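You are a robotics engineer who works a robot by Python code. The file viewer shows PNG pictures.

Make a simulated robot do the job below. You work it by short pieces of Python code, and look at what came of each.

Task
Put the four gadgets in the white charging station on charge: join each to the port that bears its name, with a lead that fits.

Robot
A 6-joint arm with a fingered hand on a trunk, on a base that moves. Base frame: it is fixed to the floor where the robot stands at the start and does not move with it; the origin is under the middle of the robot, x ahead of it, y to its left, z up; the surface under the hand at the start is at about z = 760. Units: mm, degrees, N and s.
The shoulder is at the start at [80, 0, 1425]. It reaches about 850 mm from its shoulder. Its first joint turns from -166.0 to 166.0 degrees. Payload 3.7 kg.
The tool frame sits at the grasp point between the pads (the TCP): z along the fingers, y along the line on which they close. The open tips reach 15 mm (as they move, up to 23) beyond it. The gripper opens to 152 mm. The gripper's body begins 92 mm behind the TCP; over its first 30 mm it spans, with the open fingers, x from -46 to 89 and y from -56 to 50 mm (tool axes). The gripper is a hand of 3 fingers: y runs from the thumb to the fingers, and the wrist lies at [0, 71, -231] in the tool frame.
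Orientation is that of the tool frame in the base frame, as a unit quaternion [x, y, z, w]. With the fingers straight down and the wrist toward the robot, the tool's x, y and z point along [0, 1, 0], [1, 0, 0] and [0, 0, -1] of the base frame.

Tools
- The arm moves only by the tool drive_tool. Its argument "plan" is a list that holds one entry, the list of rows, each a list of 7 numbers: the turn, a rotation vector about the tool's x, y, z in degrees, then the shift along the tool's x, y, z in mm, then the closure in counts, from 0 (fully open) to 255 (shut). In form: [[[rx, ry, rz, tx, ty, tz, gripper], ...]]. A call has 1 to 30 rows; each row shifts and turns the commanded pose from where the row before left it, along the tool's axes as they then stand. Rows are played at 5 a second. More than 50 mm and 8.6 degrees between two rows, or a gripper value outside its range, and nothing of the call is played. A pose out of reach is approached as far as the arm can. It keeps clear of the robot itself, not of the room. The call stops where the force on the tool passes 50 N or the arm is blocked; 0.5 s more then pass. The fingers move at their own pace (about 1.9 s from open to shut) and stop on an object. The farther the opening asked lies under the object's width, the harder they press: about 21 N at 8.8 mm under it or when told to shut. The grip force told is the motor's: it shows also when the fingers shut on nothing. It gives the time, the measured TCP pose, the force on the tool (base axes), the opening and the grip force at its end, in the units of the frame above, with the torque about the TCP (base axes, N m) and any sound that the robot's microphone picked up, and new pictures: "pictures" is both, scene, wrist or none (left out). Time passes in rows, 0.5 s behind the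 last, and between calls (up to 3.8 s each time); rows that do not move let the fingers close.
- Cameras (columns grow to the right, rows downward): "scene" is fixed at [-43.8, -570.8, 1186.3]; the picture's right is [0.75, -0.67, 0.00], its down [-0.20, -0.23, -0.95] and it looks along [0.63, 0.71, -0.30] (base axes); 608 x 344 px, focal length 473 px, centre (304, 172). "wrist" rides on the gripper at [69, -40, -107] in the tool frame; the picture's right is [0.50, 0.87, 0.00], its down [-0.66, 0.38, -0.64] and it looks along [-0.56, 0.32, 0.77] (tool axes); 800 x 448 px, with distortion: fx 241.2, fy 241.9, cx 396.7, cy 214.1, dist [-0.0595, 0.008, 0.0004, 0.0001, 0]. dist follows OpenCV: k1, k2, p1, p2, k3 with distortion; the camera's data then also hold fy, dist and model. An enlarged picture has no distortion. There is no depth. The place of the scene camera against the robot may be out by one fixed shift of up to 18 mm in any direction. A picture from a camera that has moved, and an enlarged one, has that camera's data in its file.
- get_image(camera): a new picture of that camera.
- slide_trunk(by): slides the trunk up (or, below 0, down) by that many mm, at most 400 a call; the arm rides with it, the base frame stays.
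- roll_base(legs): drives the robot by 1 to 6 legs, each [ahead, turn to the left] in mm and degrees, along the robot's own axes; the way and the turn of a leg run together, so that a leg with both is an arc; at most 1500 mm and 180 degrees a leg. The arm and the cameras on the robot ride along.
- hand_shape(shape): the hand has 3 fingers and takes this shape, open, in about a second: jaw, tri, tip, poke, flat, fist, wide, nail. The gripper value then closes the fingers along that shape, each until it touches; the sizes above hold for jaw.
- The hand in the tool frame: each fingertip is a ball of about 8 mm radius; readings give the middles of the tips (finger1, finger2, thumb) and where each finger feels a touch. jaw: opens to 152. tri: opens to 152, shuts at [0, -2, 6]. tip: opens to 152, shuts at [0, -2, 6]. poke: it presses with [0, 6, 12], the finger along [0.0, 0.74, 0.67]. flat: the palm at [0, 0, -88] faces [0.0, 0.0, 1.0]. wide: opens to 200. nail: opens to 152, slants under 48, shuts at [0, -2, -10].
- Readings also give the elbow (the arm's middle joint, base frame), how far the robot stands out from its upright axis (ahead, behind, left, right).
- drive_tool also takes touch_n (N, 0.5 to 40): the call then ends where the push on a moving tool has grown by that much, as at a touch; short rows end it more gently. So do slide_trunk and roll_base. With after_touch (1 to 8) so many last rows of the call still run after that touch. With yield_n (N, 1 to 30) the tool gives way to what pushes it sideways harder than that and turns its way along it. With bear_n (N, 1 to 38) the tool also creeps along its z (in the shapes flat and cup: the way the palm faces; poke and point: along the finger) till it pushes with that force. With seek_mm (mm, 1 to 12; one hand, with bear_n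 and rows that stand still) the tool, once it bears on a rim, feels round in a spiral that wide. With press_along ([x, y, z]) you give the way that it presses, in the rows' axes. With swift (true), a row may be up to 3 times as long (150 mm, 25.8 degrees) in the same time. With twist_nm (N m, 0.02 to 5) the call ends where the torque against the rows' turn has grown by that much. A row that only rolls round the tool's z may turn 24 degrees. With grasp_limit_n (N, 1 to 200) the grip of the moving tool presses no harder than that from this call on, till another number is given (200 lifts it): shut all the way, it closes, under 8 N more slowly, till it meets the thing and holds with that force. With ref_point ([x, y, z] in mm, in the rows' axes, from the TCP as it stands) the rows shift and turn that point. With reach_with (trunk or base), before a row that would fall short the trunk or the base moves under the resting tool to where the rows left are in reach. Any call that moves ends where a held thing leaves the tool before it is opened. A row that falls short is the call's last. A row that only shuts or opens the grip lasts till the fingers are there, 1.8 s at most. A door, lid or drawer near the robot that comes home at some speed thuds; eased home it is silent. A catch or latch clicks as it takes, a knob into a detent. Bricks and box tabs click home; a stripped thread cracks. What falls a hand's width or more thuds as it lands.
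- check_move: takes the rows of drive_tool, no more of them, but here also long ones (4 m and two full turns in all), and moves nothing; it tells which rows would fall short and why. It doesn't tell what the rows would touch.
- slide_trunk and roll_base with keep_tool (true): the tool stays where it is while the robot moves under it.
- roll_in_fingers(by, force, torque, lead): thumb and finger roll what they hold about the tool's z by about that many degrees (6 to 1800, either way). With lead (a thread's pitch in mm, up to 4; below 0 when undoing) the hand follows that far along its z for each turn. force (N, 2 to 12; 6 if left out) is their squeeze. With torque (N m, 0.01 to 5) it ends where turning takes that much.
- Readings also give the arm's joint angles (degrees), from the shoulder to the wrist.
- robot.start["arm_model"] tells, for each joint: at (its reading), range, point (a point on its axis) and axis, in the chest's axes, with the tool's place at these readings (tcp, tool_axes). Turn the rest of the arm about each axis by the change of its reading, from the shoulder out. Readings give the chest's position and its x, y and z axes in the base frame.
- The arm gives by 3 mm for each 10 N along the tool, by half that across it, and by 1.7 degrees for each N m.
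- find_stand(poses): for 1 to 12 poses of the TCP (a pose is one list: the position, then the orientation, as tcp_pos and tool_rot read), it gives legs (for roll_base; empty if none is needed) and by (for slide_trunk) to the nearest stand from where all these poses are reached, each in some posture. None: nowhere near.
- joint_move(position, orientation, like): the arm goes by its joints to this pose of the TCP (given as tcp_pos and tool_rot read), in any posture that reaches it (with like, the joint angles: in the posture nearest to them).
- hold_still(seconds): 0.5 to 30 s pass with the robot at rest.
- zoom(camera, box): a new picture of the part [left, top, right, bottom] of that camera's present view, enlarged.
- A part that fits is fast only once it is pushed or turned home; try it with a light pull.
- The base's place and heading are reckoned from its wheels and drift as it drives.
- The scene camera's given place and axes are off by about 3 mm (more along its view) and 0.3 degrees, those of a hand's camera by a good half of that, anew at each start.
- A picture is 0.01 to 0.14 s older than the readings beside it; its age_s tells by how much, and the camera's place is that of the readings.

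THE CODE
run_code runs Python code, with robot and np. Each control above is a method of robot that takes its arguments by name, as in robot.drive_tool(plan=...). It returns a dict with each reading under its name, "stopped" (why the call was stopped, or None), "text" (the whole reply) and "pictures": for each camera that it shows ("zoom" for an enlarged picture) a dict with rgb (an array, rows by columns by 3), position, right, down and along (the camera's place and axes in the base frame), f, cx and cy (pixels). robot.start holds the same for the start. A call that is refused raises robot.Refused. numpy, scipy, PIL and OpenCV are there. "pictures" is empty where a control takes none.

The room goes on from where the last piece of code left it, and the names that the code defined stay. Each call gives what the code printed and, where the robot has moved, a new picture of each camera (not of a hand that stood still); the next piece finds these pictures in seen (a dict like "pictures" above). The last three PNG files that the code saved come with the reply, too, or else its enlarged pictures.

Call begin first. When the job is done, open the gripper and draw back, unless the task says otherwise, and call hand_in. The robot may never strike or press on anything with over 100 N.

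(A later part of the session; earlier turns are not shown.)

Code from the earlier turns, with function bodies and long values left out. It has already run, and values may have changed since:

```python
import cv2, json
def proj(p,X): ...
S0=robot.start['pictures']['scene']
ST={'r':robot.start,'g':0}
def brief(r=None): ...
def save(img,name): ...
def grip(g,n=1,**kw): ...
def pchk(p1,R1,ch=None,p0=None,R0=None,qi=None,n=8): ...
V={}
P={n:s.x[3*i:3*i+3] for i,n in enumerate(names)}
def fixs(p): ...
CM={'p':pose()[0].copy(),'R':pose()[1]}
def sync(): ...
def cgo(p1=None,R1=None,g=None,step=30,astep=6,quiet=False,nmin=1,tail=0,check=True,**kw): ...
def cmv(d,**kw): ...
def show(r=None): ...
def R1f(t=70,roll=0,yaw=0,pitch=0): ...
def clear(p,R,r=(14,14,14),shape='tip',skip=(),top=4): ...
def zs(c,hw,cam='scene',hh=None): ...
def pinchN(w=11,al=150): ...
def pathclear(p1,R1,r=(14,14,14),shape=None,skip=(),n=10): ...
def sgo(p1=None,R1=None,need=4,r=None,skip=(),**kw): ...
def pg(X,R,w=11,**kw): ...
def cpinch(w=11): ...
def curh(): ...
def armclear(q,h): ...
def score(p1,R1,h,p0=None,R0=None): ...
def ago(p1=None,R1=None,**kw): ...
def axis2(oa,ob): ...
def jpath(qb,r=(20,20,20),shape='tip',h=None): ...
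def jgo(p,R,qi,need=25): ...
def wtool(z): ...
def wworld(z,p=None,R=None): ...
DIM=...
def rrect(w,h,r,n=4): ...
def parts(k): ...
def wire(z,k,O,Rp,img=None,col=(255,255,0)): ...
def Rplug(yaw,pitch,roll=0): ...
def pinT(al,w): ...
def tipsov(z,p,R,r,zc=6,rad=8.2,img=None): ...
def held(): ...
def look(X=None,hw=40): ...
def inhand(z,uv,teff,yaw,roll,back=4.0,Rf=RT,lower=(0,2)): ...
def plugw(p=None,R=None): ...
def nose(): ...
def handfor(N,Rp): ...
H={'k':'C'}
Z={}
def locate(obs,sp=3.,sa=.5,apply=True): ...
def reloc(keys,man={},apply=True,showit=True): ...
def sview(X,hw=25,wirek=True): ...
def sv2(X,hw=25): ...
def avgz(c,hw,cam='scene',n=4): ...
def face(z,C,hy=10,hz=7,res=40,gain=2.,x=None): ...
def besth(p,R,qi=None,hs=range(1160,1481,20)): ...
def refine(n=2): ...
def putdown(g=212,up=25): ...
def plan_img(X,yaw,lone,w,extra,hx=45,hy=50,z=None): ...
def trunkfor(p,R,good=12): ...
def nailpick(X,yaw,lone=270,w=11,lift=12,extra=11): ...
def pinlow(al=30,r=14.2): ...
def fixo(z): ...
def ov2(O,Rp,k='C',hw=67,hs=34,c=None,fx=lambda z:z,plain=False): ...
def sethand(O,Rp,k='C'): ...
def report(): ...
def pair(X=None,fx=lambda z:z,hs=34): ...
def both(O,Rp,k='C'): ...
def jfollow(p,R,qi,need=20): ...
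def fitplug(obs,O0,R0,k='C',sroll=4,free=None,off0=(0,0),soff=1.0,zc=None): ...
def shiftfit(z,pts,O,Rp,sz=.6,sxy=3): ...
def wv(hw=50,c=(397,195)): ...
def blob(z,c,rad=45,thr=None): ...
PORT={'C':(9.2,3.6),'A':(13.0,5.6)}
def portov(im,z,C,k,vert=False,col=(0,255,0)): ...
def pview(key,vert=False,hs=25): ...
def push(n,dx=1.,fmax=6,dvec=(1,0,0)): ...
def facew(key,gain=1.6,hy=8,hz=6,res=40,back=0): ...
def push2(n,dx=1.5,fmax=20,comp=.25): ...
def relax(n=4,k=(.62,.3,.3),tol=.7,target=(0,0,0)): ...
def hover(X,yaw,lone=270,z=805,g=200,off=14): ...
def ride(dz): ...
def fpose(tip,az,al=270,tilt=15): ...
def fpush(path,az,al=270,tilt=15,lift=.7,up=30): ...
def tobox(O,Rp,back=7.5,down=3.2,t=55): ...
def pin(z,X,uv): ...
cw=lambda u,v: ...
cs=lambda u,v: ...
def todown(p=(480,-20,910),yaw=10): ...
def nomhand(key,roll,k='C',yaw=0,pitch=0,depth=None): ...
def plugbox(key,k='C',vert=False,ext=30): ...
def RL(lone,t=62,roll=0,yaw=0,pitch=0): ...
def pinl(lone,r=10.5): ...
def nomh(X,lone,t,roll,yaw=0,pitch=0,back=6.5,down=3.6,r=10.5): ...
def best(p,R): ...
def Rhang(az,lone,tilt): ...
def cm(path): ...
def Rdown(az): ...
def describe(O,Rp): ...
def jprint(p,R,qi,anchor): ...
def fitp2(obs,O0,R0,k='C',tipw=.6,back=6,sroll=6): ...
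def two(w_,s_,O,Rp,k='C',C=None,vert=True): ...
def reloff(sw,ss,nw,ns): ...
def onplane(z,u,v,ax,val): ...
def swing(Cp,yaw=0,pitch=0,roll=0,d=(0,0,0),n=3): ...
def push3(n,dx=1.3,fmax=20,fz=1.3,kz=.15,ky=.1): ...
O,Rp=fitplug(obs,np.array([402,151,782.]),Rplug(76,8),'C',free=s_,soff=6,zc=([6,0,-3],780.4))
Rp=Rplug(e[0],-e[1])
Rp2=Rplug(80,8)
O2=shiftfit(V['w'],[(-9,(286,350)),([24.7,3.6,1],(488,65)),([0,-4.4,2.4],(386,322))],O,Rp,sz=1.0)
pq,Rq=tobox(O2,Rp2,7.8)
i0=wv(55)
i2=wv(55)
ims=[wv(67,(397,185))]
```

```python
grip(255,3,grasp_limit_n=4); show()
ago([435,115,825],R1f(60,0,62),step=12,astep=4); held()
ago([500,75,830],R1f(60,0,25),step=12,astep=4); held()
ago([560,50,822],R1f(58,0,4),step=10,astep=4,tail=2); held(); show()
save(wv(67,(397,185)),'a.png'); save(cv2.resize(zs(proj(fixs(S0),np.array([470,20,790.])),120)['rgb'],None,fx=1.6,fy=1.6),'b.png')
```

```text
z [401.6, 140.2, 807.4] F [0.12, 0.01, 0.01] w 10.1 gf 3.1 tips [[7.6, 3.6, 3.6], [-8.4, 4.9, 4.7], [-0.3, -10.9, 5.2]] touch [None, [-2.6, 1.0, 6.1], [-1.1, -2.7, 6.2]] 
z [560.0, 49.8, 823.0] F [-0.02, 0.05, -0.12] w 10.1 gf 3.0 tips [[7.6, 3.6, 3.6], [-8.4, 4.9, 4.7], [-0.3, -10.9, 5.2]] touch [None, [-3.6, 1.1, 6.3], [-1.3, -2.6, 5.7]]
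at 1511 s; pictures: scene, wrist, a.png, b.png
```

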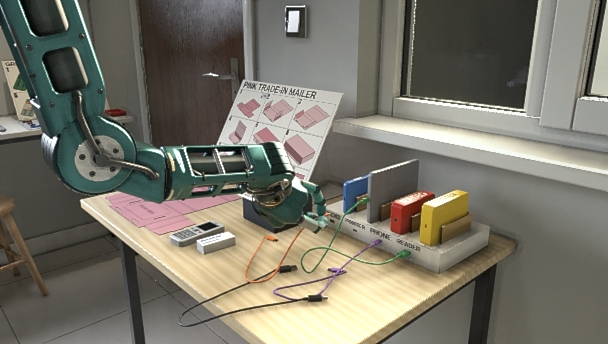

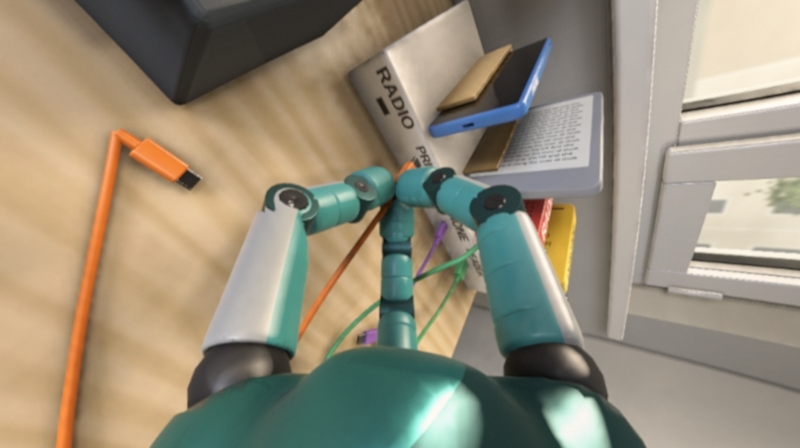

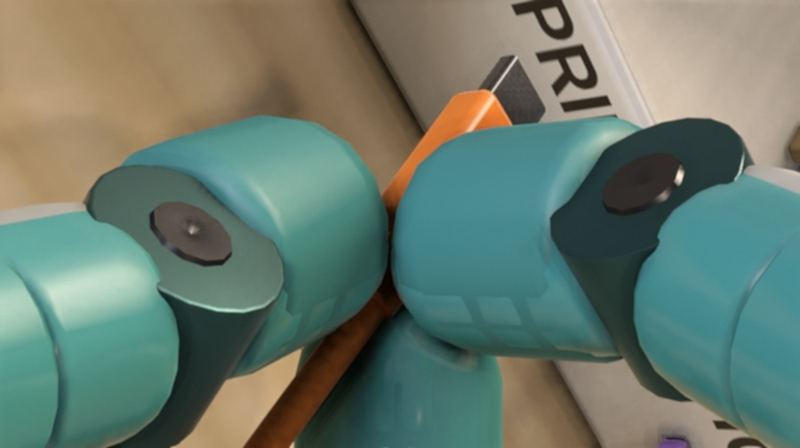

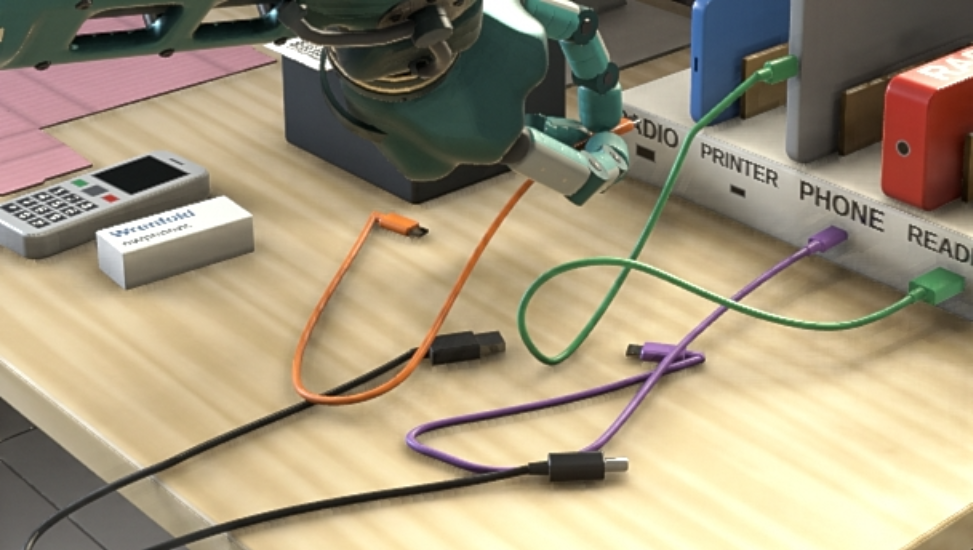

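```python
ago([575,45,800],R1f(56,0,0),step=8,astep=3); held()
r=ago([590,17.5,797],R1f(56,0,0),step=5,astep=3,tail=1,touch_n=2); held(); refine(1); show()
C=P['pPRINTER']
reloc(['pPRINTER','pRADIO','blue'],apply=False)
V['w']=wworld(zs([408,172],42,'wrist')); V['os']=fixs(zs(proj(fixs(S0),CM['p']+[26,0,-8]),22))
save(V['w']['rgb'],'a.png'); save(cv2.resize(V['os']['rgb'],None,fx=1.5,fy=1.5,interpolation=cv2.INTER_CUBIC),'b.png')
```

```text
refine [-0.6   0.2   0.67] [ 0.01 -0.27 -0.28]
z [590.1, 17.4, 796.7] F [0.3, 0.2, -1.0] w 10.1 gf 2.7 tips [[7.6, 3.6, 3.6], [-8.4, 4.9, 4.7], [-0.3, -10.9, 5.2]] touch [None, [-4.6, 0.7, 5.8], [-1.1, -2.9, 6.4]] 
pPRINTER [399. 226.] (array([352. , 256.2]), [107, 134, 5935])
pRADIO [403. 229.] (array([365.4, 269.7]), [223, 308, 25008])
blue [394. 229.] (array([332.9, 282.3]), [188, 97, 8892])
locate [ 1.66  0.3   2.55 -0.28 -0.18  0.23] res mm [ 0.15 -0.01 -0.08 -0.02 -0.05  0.02]
at 1516 s; pictures: scene, wrist, loc.png, a.png, b.png
```

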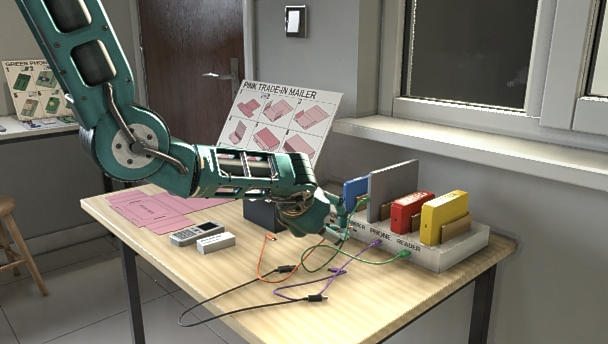

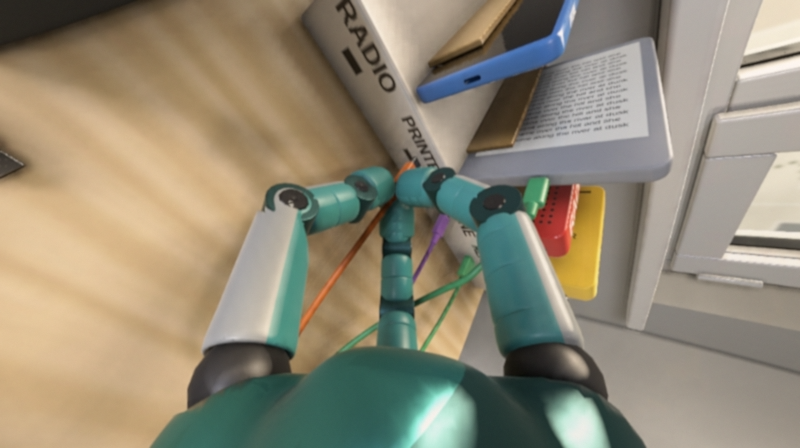

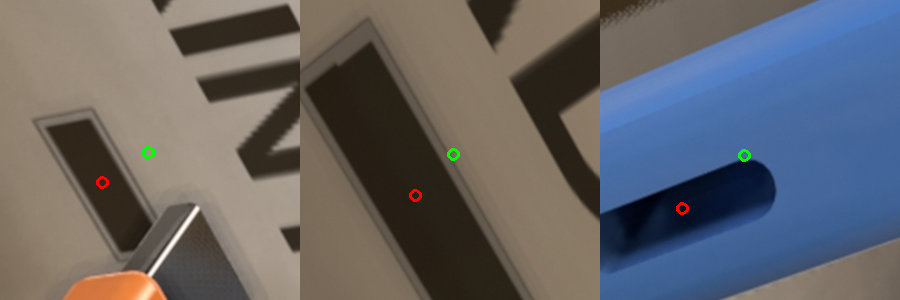

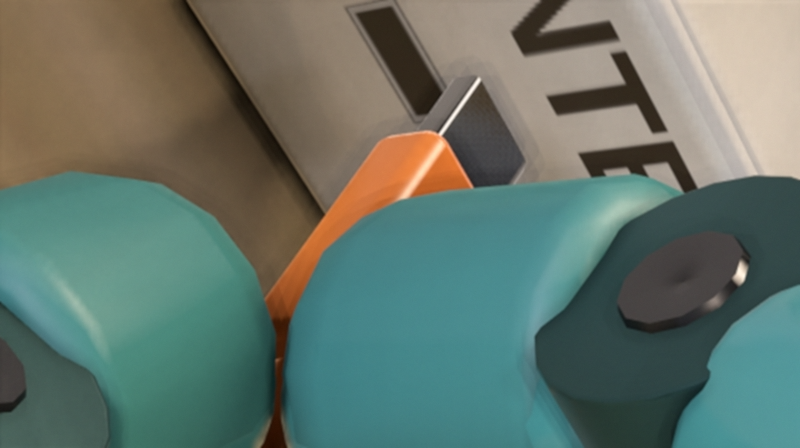

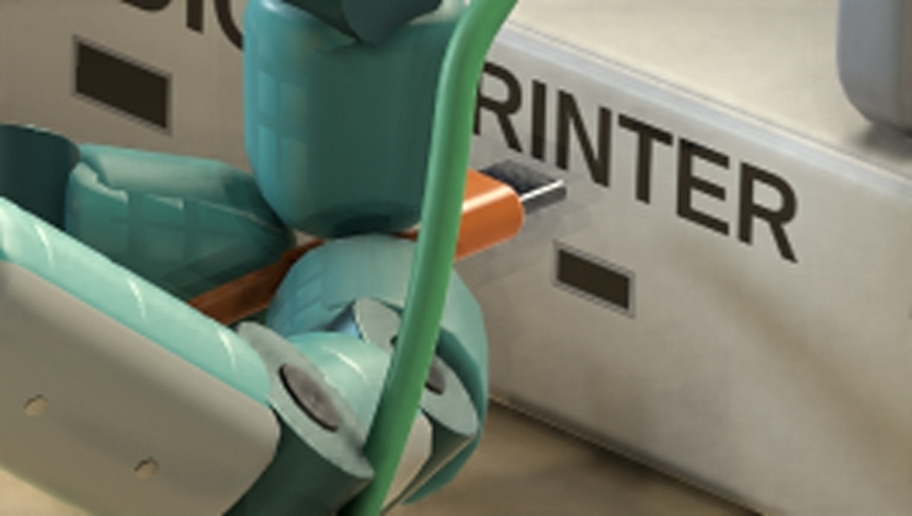

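```python
reloc(['pPRINTER','pRADIO','blue'],apply=True,showit=False)
w_=wworld(zs([408,172],42,'wrist')); k=1/1.5; s_=pin(V['os'],C,np.array([594.5,279.5])*k)
obs=[(w_,[24.7,3.7,1],(478,78)),(w_,[24.7,-3.8,1],(526,161)),(w_,[24.7,3.7,-1],(455,79)),(w_,[18,4.5,2.4],(441,137)),(w_,[0,4.6,-2.3],(266,298)),
     (s_,[24.7,-3.8,.9],np.array([563,180])*k),(s_,[24.7,3.6,1.1],np.array([509,160])*k),(s_,[18,-5.1,0],np.array([523,215])*k)]
O,Rp=fitplug(obs,CM['p']+[8,0,-3],Rplug(0,0),'C',sroll=10,free=s_,soff=.5)
sethand(O,Rp,'C'); two(w_,s_,O,Rp,'C',C,False)
p1,R1=handfor(C+[-4,0,0],Rplug(0,0,0)); print(p1,clear(p1+[11,0,0],R1,(10,10,11),'tip',top=5))
```

```text
pPRINTER [399. 226.] (array([352. , 256.2]), [107, 134, 5937])
pRADIO [403. 229.] (array([365.4, 269.7]), [223, 308, 25000])
blue [394. 229.] (array([332.9, 282.3]), [188, 97, 8886])
locate [ 1.66  0.3   2.55 -0.28 -0.18  0.23] res mm [ 0.15 -0.01 -0.08 -0.02 -0.05  0.02]
pin [-0.04 -0.17]
fit res mm [ 0.05 -0.18 -0.03  0.4  -0.03  0.06  0.41 -0.92 -0.35  0.6  -0.02  0.49  0.1  -0.09 -0.06 -0.3 ] scene off (right,up) [-0.06  0.29]
O [601.6  18.5 796.1] yaw -3.1 pitch -3.3 roll 0.3
in hand: yaw -3.5 t_eff 59.9 roll 2.5 tips in plug frame [array([-3.4,  0. ,  8.9]), array([-8.6, -9.5, -2.9]), array([-9.5,  8.2, -4.2])]
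[596.17  16.39 785.02] [(6.3, 'table', 'th1'), (7.3, 'table', 'f21'), (7.6, 'table', 'th0'), (8.3, 'station', 'f10'), (8.3, 'table', 'f20')]
at 1516 s; pictures: a.png
```

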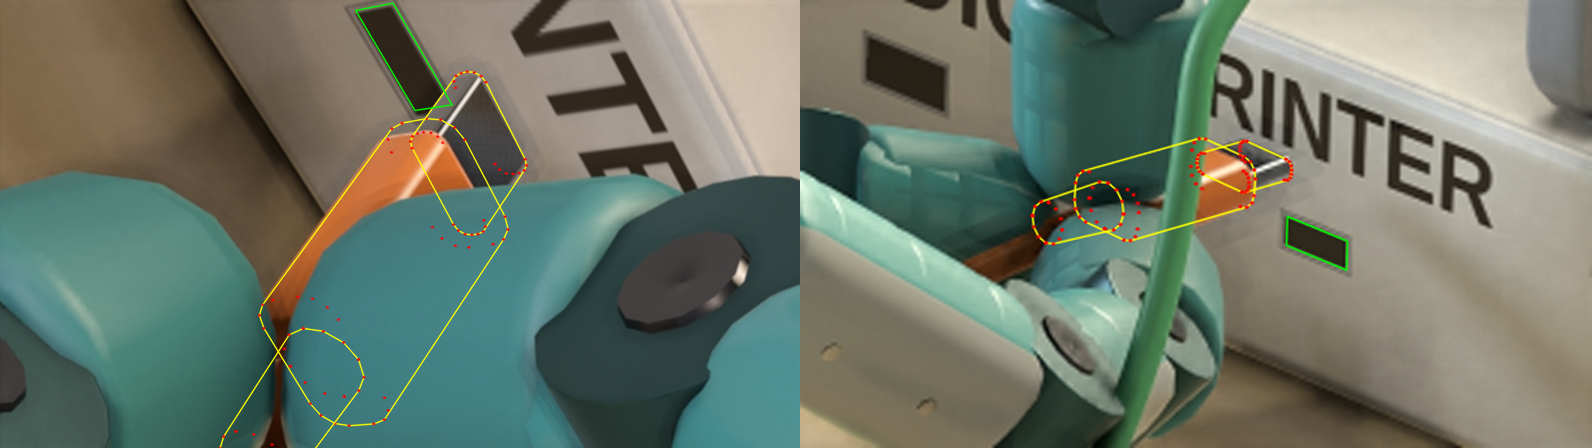

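```python
obs2=obs+[(s_,[-15,0,-.3],np.array([250,291])*k),(w_,[-4,0,2.6],(278,385))]
O,Rp=fitplug(obs2,CM['p']+[8,0,-3],Rplug(0,0),'C',sroll=10,free=s_,soff=.5); sethand(O,Rp,'C')
p1,R1=handfor(C+[-4,0,0],Rplug(0,0,0)); print(p1)
sgo(p1+[-2,0,5],R1,step=3,astep=2,need=2,touch_n=2); sgo(p1,R1,step=2,need=2,touch_n=2); grip(255,3); held(); show()
pview('pPRINTER',hs=18)
```

```text
fit res mm [ 0.05 -0.35  0.08  0.21  0.05 -0.15 -0.03 -1.03 -1.46  0.34  0.31  0.27  0.43 -0.15  0.29 -0.13 -0.99  0.22  1.41  0.88] scene off (right,up) [-0.14  0.59]
O [602.1  18.5 794.1] yaw -3.3 pitch 0.6 roll -1.1
in hand: yaw -3.9 t_eff 55.9 roll 1.3 tips in plug frame [array([-3.3, -0.2, 11.1]), array([-9.2, -9.5, -0.6]), array([-10.3,   8.2,  -1.3])]
[595.95  16.24 787.73]
z [593.8, 15.6, 786.6] F [0.35, 0.22, 0.19] w 10.1 gf 2.9 tips [[7.6, 3.6, 3.6], [-8.4, 4.9, 4.7], [-0.3, -10.9, 5.2]] touch [None, [-4.2, 1.3, 5.2], [-0.8, -3.2, 5.8]]
at 1518 s; pictures: scene, wrist, a.png
```

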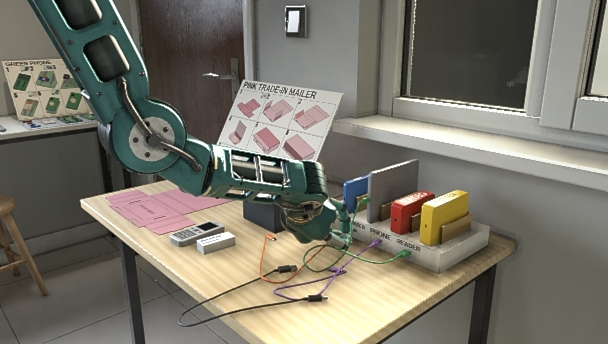

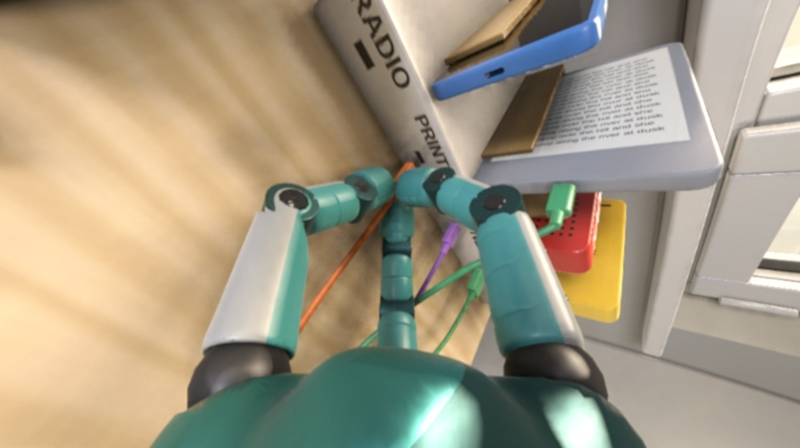

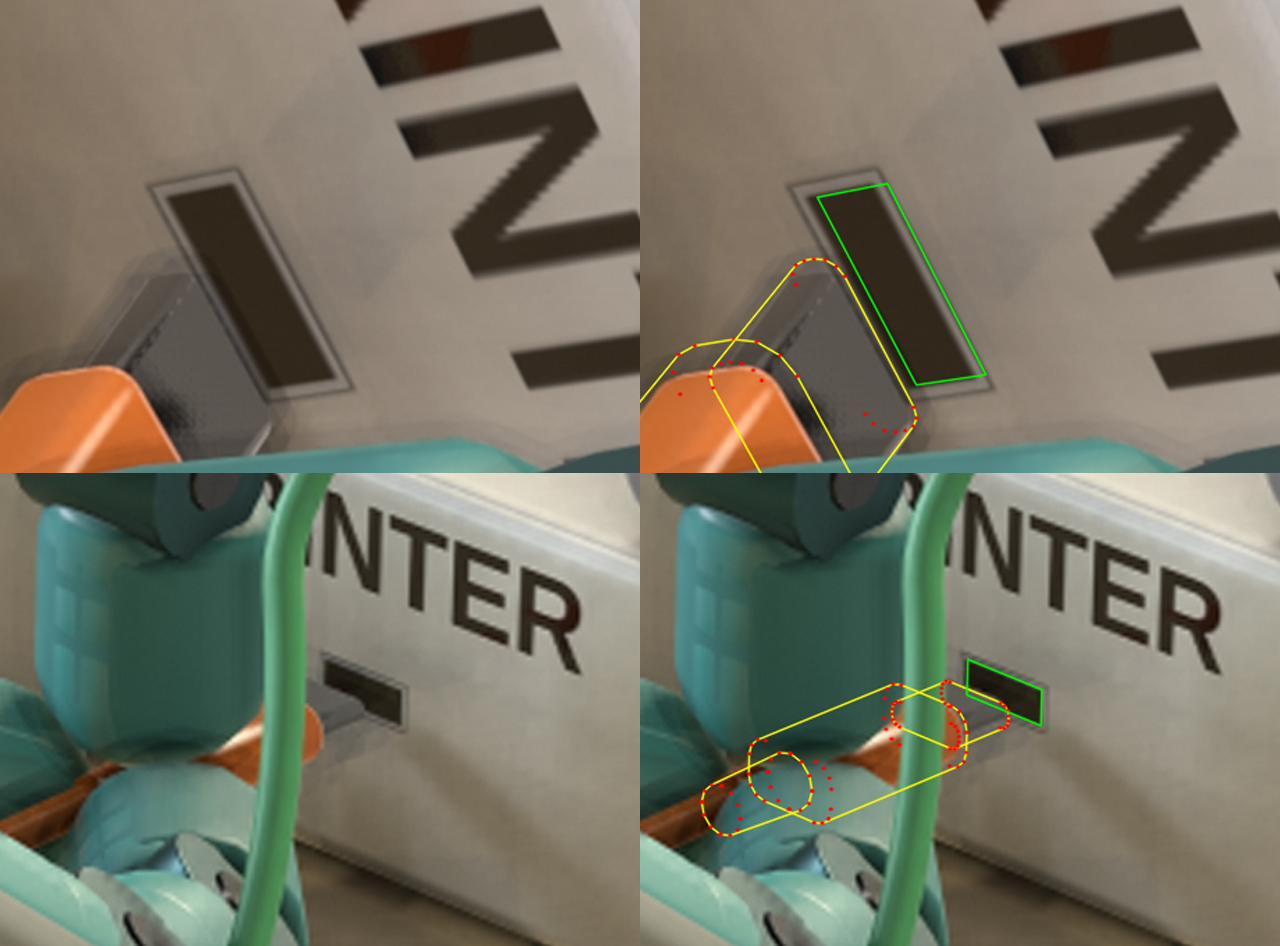

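```python
d=reloff((335,378),(402,690),(272,420),(363,706))-[0,.7,-.9]; print(d)
cmv([-d[0]-2,-d[1],-d[2]],step=1,quiet=True,tail=4); show(); pview('pPRINTER',hs=18)
```

```text
pin [-2.95 -3.7 ]
pin [-3.54  0.17]
nose - socket [-4.07  0.97 -0.52] [0.19 0.19]
[-4.07  0.27  0.38]
z [597.2, 14.8, 784.2] F [-0.17, -0.15, -0.09] w 10.1 gf 2.7 tips [[7.6, 3.6, 3.6], [-8.4, 4.9, 4.7], [-0.3, -10.9, 5.2]] touch [None, [-3.2, 1.0, 6.1], [-0.9, -3.2, 5.7]]
at 1520 s; pictures: scene, wrist, a.png
```

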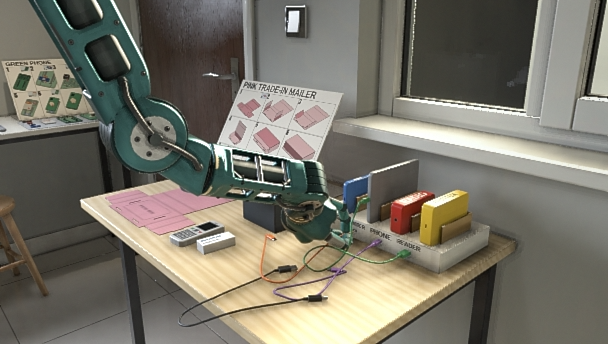

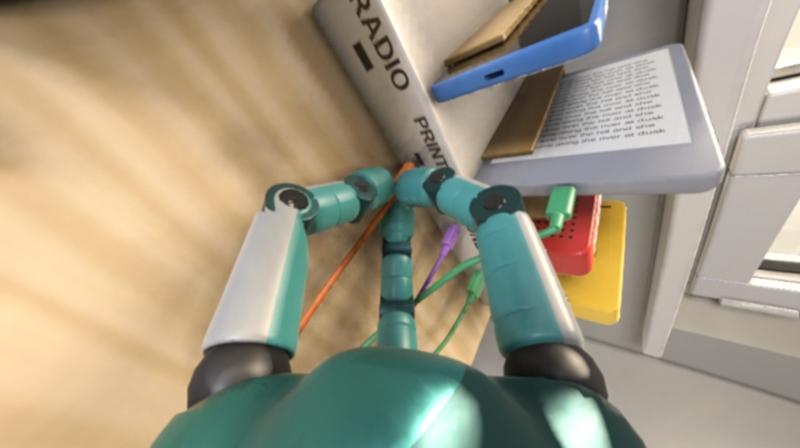

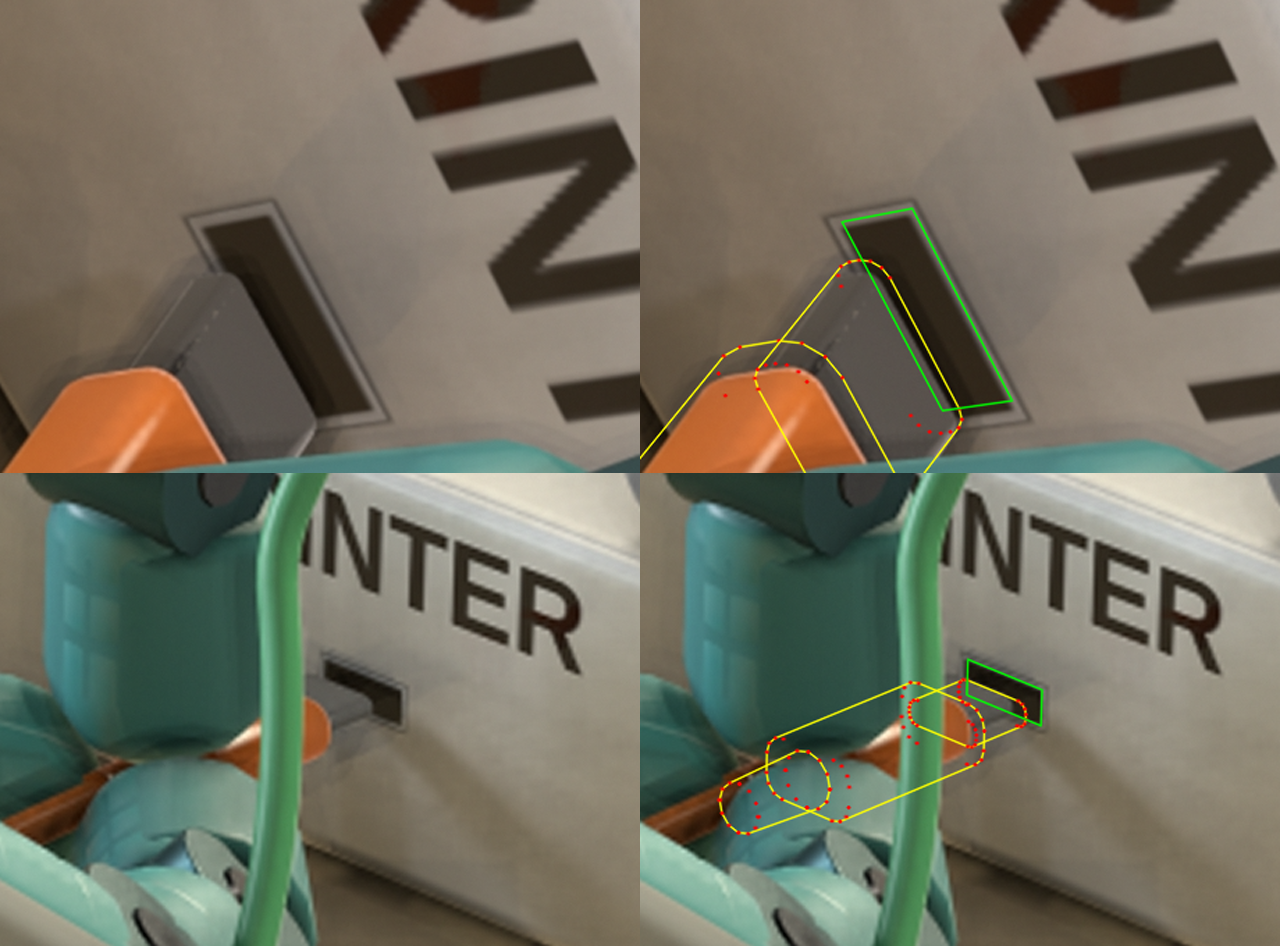

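```python
import inspect
d=reloff((370,410),(402,690),(316,423),(372,702))
print(d, d-np.array([0,.7,-.9]) if not isinstance(d,tuple) else None)
print(CM)
pview('pPRINTER',hs=18)
```

```text
<lambda> (u, v)
<lambda> (u, v)
pin [-3.3  -3.93]
pin [-3.54  0.17]
nose - socket [-2.51  1.29 -0.74] [0.15 0.15]
[-2.51  1.29 -0.74] [-2.51  0.59  0.16]
{'p': array([598.01,  15.96, 787.35]), 'R': Rotation.from_matrix(array([[ 0.46,  0.33,  0.83],
                            [ 0.52, -0.85,  0.06],
                            [ 0.72,  0.4 , -0.56]]))}
at 1520 s; pictures: a.png
```

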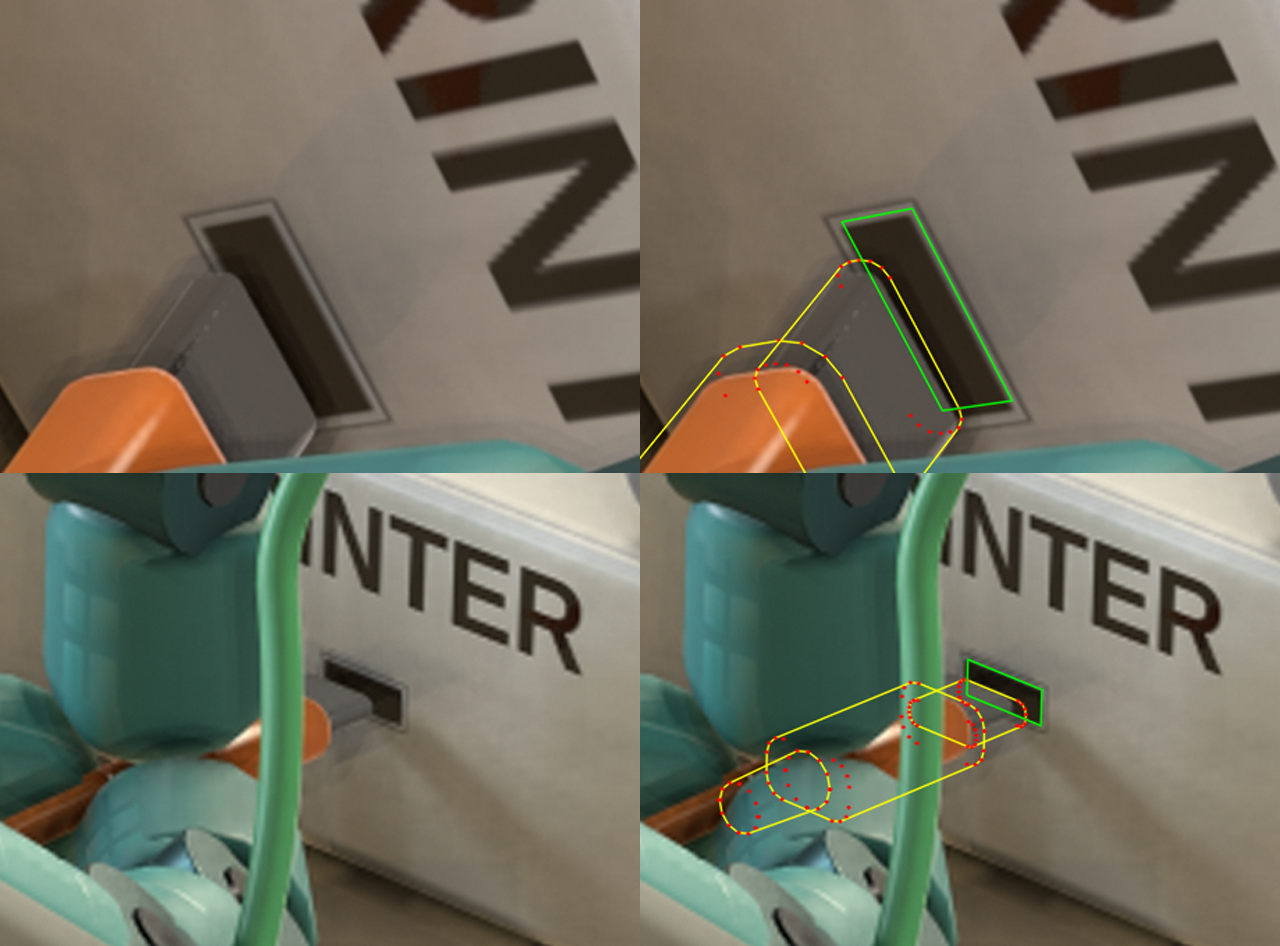

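```python
cmv([0.5,-0.6,-0.1]); 
push(6,1,2)
pview('pPRINTER',hs=18)
```

```text
t 1520.2 stop: None | p [596.2  13.7 785.5] | F [0.1, -0.4, 0.0] T [0.0, 0.0, 0.02] | w 10.1 gf 2.5 | q [9.5, 14.2, 0.0, 57.7, 49.9, -59.2, 8.6]
    {'fingertips': [[7.6, 3.6, 3.6], [-8.4, 4.9, 4.7], [-0.3, -10.9, 5.2]], 'touch': [None, [-4.0, 1.6, 6.5], [-1.5, -3.2, 6.3]], "joints allow a turn about the tool's z of": [110.0, -220.0]}
    read-cmd [-2.31 -1.66 -1.75] [ 0.49  0.19 -0.07]
0 p [598.9, 15.0, 785.6] F [-0.3   0.11 -0.14] w 10.1 gf 3.2  {}
1 p [598.1, 15.3, 787.3] F [-1.75  0.08  0.14] w 10.1 gf 3.3  {}
2 p [598.1, 15.2, 787.4] F [-1.61 -0.28 -0.01] w 10.1 gf 3.0  {}
3 p [600.4, 15.2, 785.3] F [-2.55 -0.35  0.02] w 8.4 gf 4.2  {}
at 1524 s; pictures: scene, wrist, a.png
```

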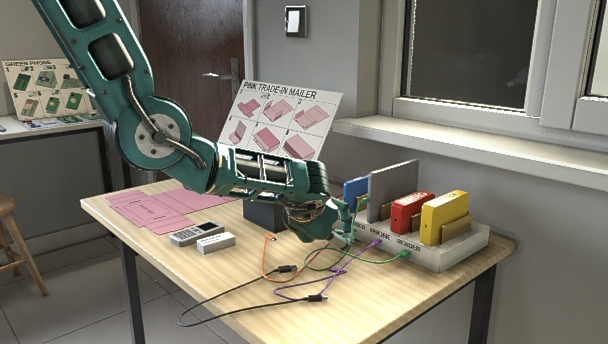

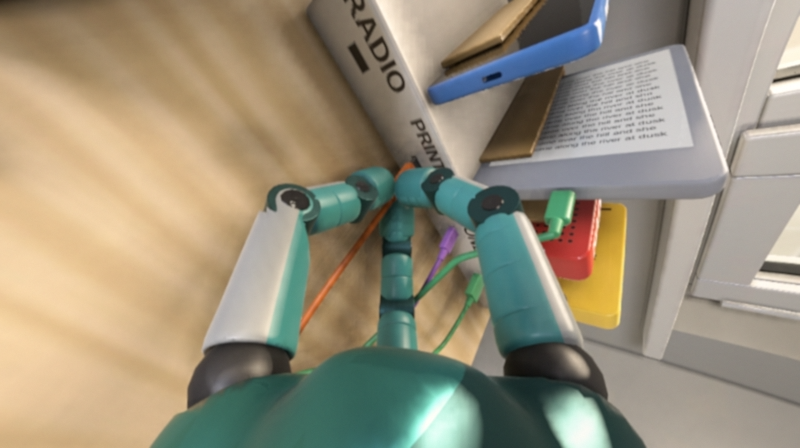

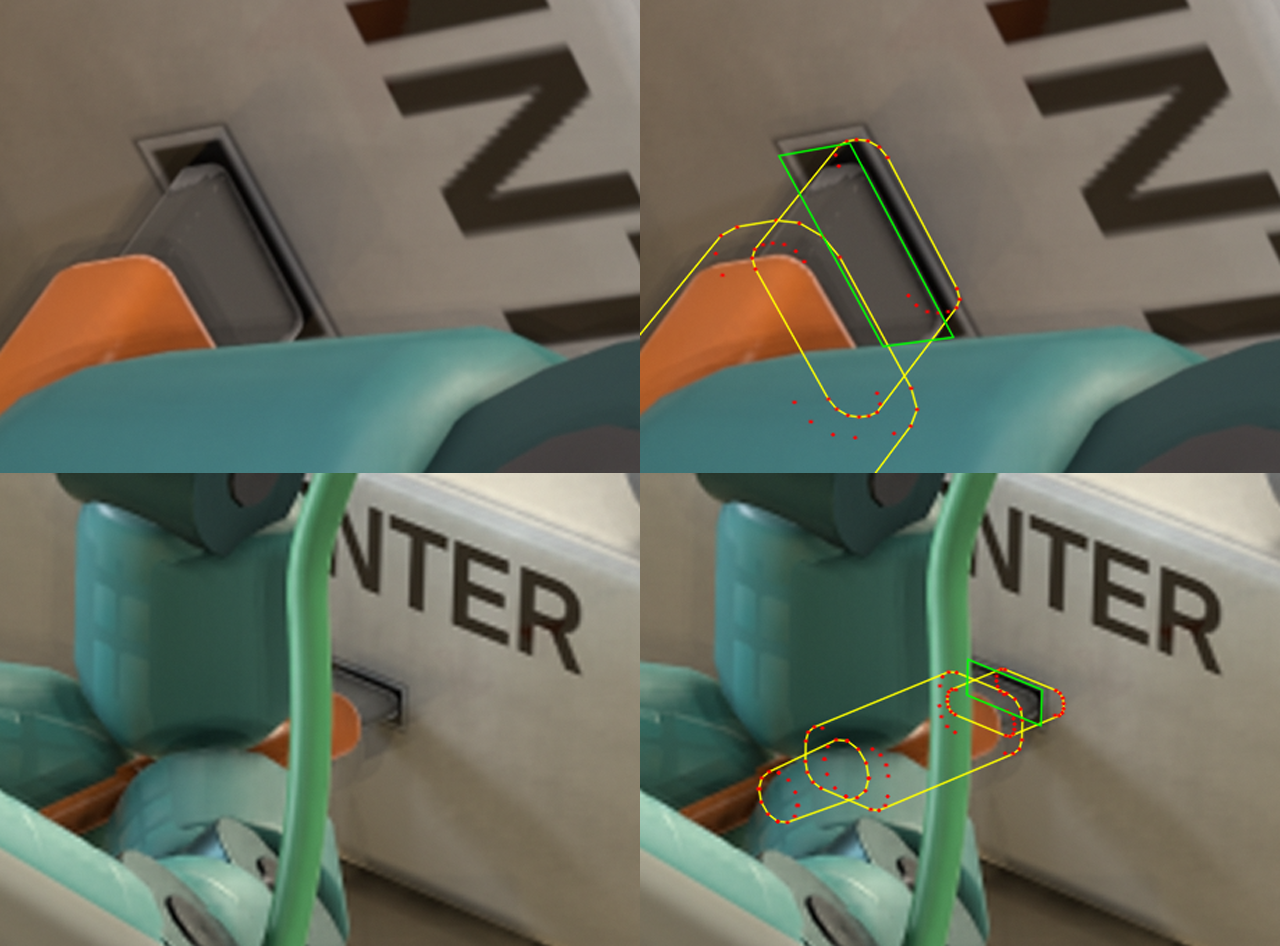

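```python
held()
r=grip(255,3,grasp_limit_n=13); held()
pview('pPRINTER',hs=22)
```

```text
at 1526 s; pictures: scene, wrist, a.png
```

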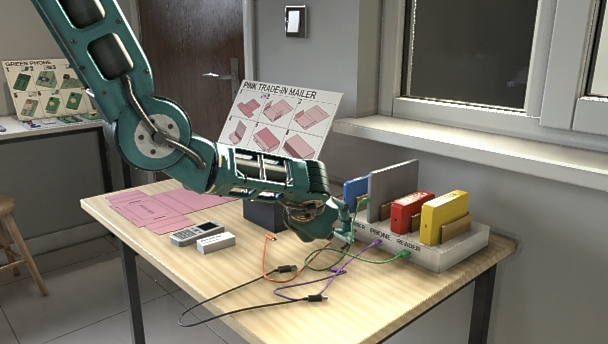

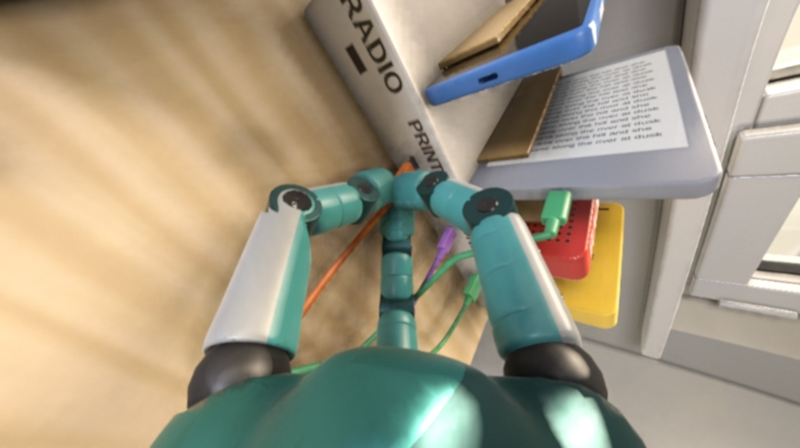

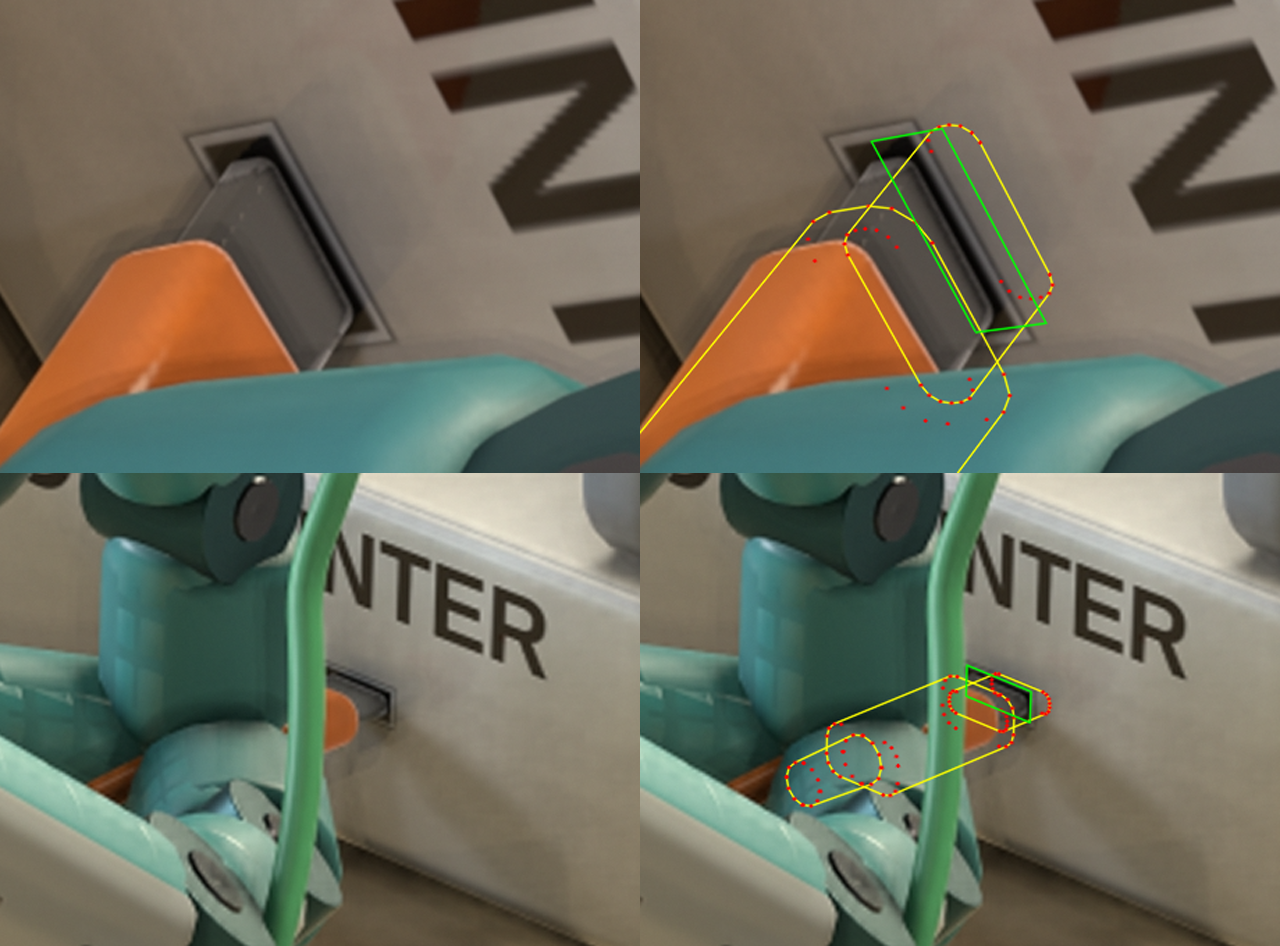

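```python
print(held()); brief(ST['r']); print(ST['r']['text'][:1500])
print(CM['p'])
```

```text
None
t 1525.1 stop: None | p [600.6  17.3 788. ] | F [-3.1, -0.6, 2.6] T [0.0, -0.05, 0.02] | w 7.4 gf 12.8 | q [9.4, 14.9, 0.0, 56.8, 50.1, -58.9, 8.3]
    {'mean force': [-3.08, -0.27, 1.32], 'fingertips': [[4.8, 4.0, 2.8], [-8.3, 4.2, 3.8], [-0.4, -9.1, 4.8]], 'touch': [[3.2, 2.0, 12.0], [-3.6, -0.2, 6.5], [-2.4, -3.6, 5.8]], "joints allow a turn about the tool's z of": [110.0, -220.0]}
clock: 1525.1
tcp_pos: [600.6, 17.3, 788.0]
tool_rot: [0.849, 0.247, 0.457, 0.099]
wrist_force: [-3.1, -0.6, 2.6]
mean force: [-3.08, -0.27, 1.32]
wrist_torque: [0.0, -0.05, 0.02]
grip_width: 7.4
grip_force: 12.8
shape: tip
fingertips: [[4.8, 4.0, 2.8], [-8.3, 4.2, 3.8], [-0.4, -9.1, 4.8]]
touch: [[3.2, 2.0, 12.0], [-3.6, -0.2, 6.5], [-2.4, -3.6, 5.8]]
joint angles: [9.4, 14.9, 0.0, 56.8, 50.1, -58.9, 8.3]
elbow: [198.7, -21.3, 1060.7]
joints allow a turn about the tool's z of: [110.0, -220.0]
trunk travel left (down, up): [-741.0, 99.0]
robot x, y, heading: [0.6, -2.8, 0.2]
stands out: [619.0, 268.0, 304.0, 304.0]
chest position: [-2.0, 0.8, 1380.8]
chest axes: [[1.0, 0.0, 0.0009], [0.0, 1.0, 0.0001], [-0.0009, -0.0001, 1.0]]
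[602.51  15.36 787.25]
at 1526 s; pictures: none, as the robot has not moved
```

```python
push2(4,1.5,fmax=10)
pview('pPRINTER',hs=22)
```

```text
0 p [600.1, 13.8, 786.3] F [-4.22  0.    1.45] w 6.8 gf 12.8  
1 p [601.6, 15.4, 786.7] F [-7.08 -0.36  1.89] w 6.8 gf 12.8  
2 p [601.8, 15.6, 786.8] F [-7.51 -0.93  1.99] w 6.8 gf 13.5  
3 p [601.9, 14.7, 787.0] F [-8.61 -0.7   1.92] w 6.8 gf 13.0
at 1530 s; pictures: scene, wrist, a.png
```

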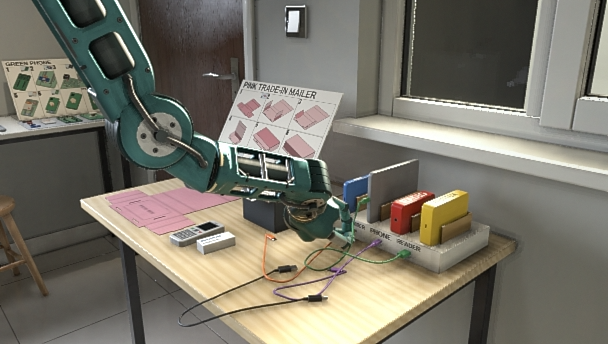

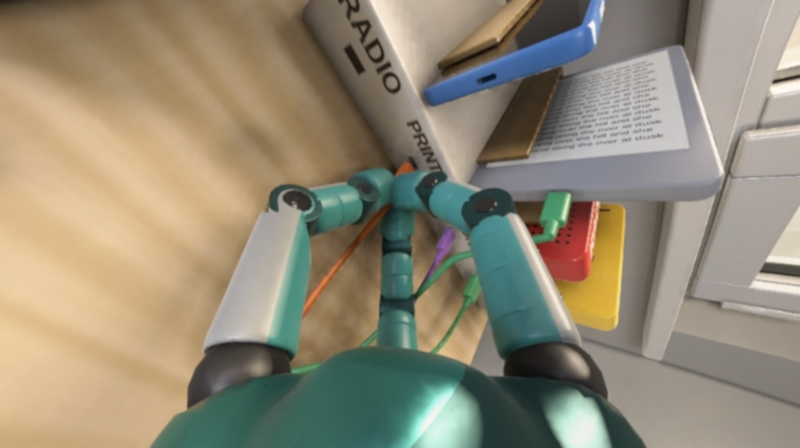

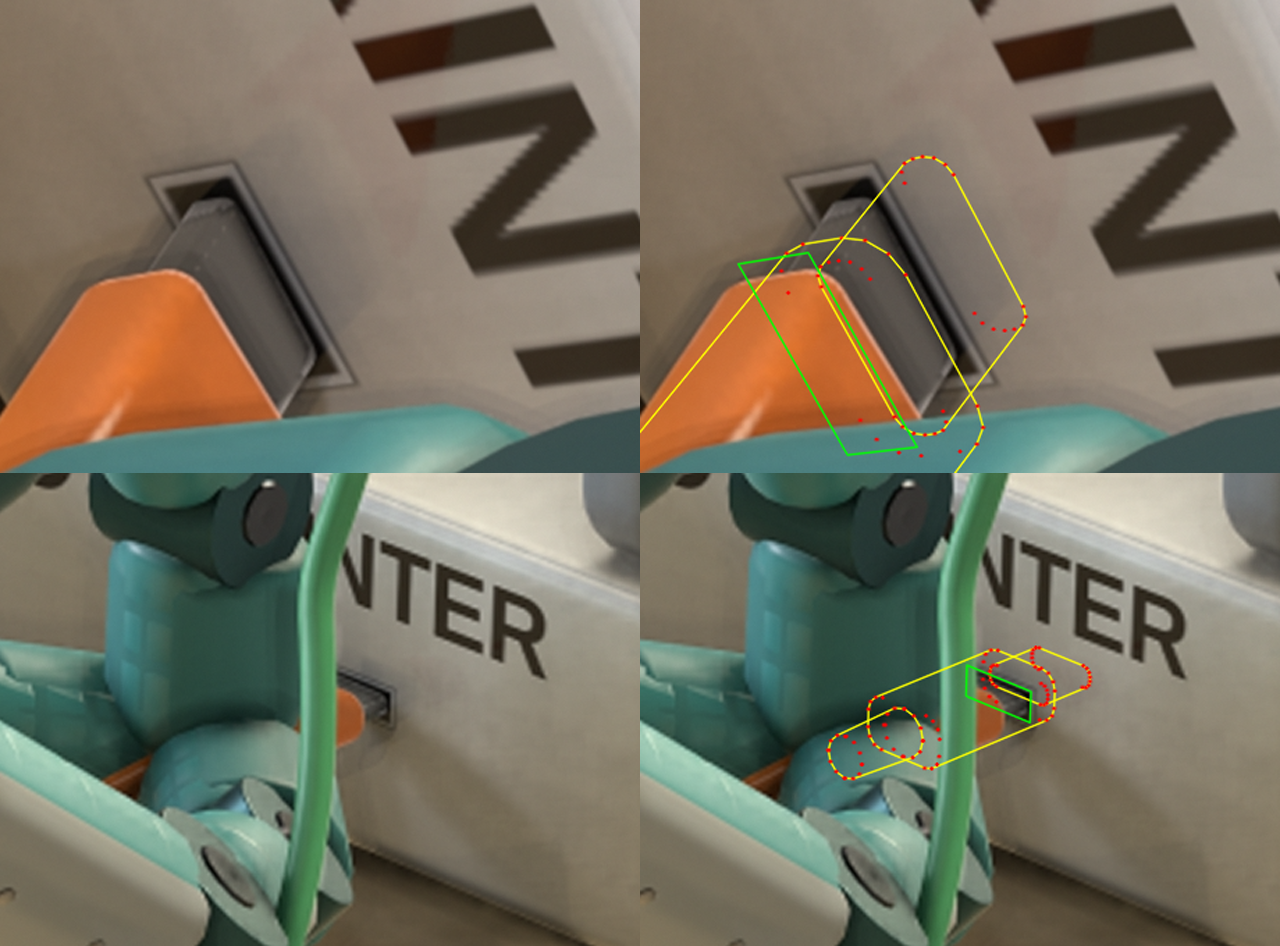

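```python
relax(3,target=(-2.0,0,0))
print(H, DIM, PORT)
```

```text
F [-3.68, -0.44, 0.54]  
  F [-3.44, -0.39, 0.41]  
  F [-1.15, 0.11, 0.05]  
{'k': 'C', 'O': array([ 1.14,  0.05, 12.54]), 'R': Rotation.from_matrix(array([[ 0.46,  0.52,  0.72],
                            [ 0.33, -0.85,  0.4 ],
                            [ 0.83,  0.06, -0.56]]))} {'C': {'L': 18, 'W': 10.2, 'H': 6, 'r': 2, 'ml': 6.7, 'mw': 8.3, 'mh': 2.5, 'cl': 9, 'c0': 2.75, 'c1': 2.4}, 'A': {'L': 22, 'W': 15, 'H': 8, 'r': 1.5, 'ml': 12, 'mw': 12, 'mh': 4.5, 'cl': 9, 'c0': 2.75, 'c1': 2.4}, 'B': {'L': 22, 'W': 10, 'H': 10, 'r': 3, 'ml': 9, 'mw': 5.5, 'mh': 5.5, 'cl': 9, 'c0': 2.9, 'c1': 2.4}} {'C': (9.2, 3.6), 'A': (13.0, 5.6)}
at 1533 s; pictures: scene, wrist
```

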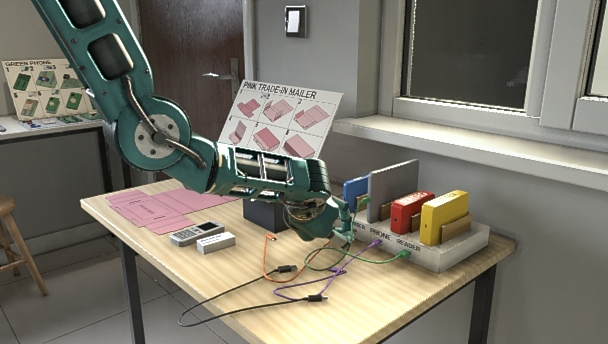

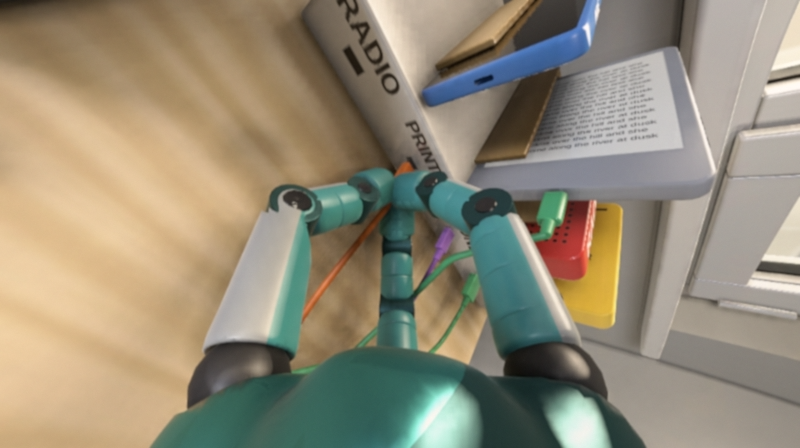

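```python
O,Rp=plugw(); describe(O,Rp); print(nose(), C)
print(Z.keys())
ov2(O,Rp,'C',hw=45,hs=30)
brief(ST['r'])
```

```text
O [613.4  15.8 783.3] axis [1. 0. 0.] wide az 90.0
[638.07  15.82 783.25] [635.54  17.48 781.54]
dict_keys(['pRADIO', 'pPRINTER', 'pPHONE', 'pREADER', 'red', 'grey', 'yellow', 'blue'])
t 1532.8 stop: None | p [602.   14.2 787.8] | F [-1.5, -1.3, 0.8] T [0.02, -0.02, 0.0] | w 6.4 gf 13.2 | q [9.4, 14.8, 0.0, 57.4, 49.8, -59.4, 8.9]
    {'mean force': [-1.15, 0.11, 0.05], 'fingertips': [[4.2, 1.5, 2.6], [-7.7, 4.1, 3.4], [-0.4, -9.1, 4.8]], 'touch': [[2.0, 2.6, 12.0], [-4.4, 1.3, 6.4], [-1.9, -2.9, 7.1]], "joints allow a turn about the tool's z of": [110.0, -220.0]}
at 1533 s; pictures: a.png, b.png
```

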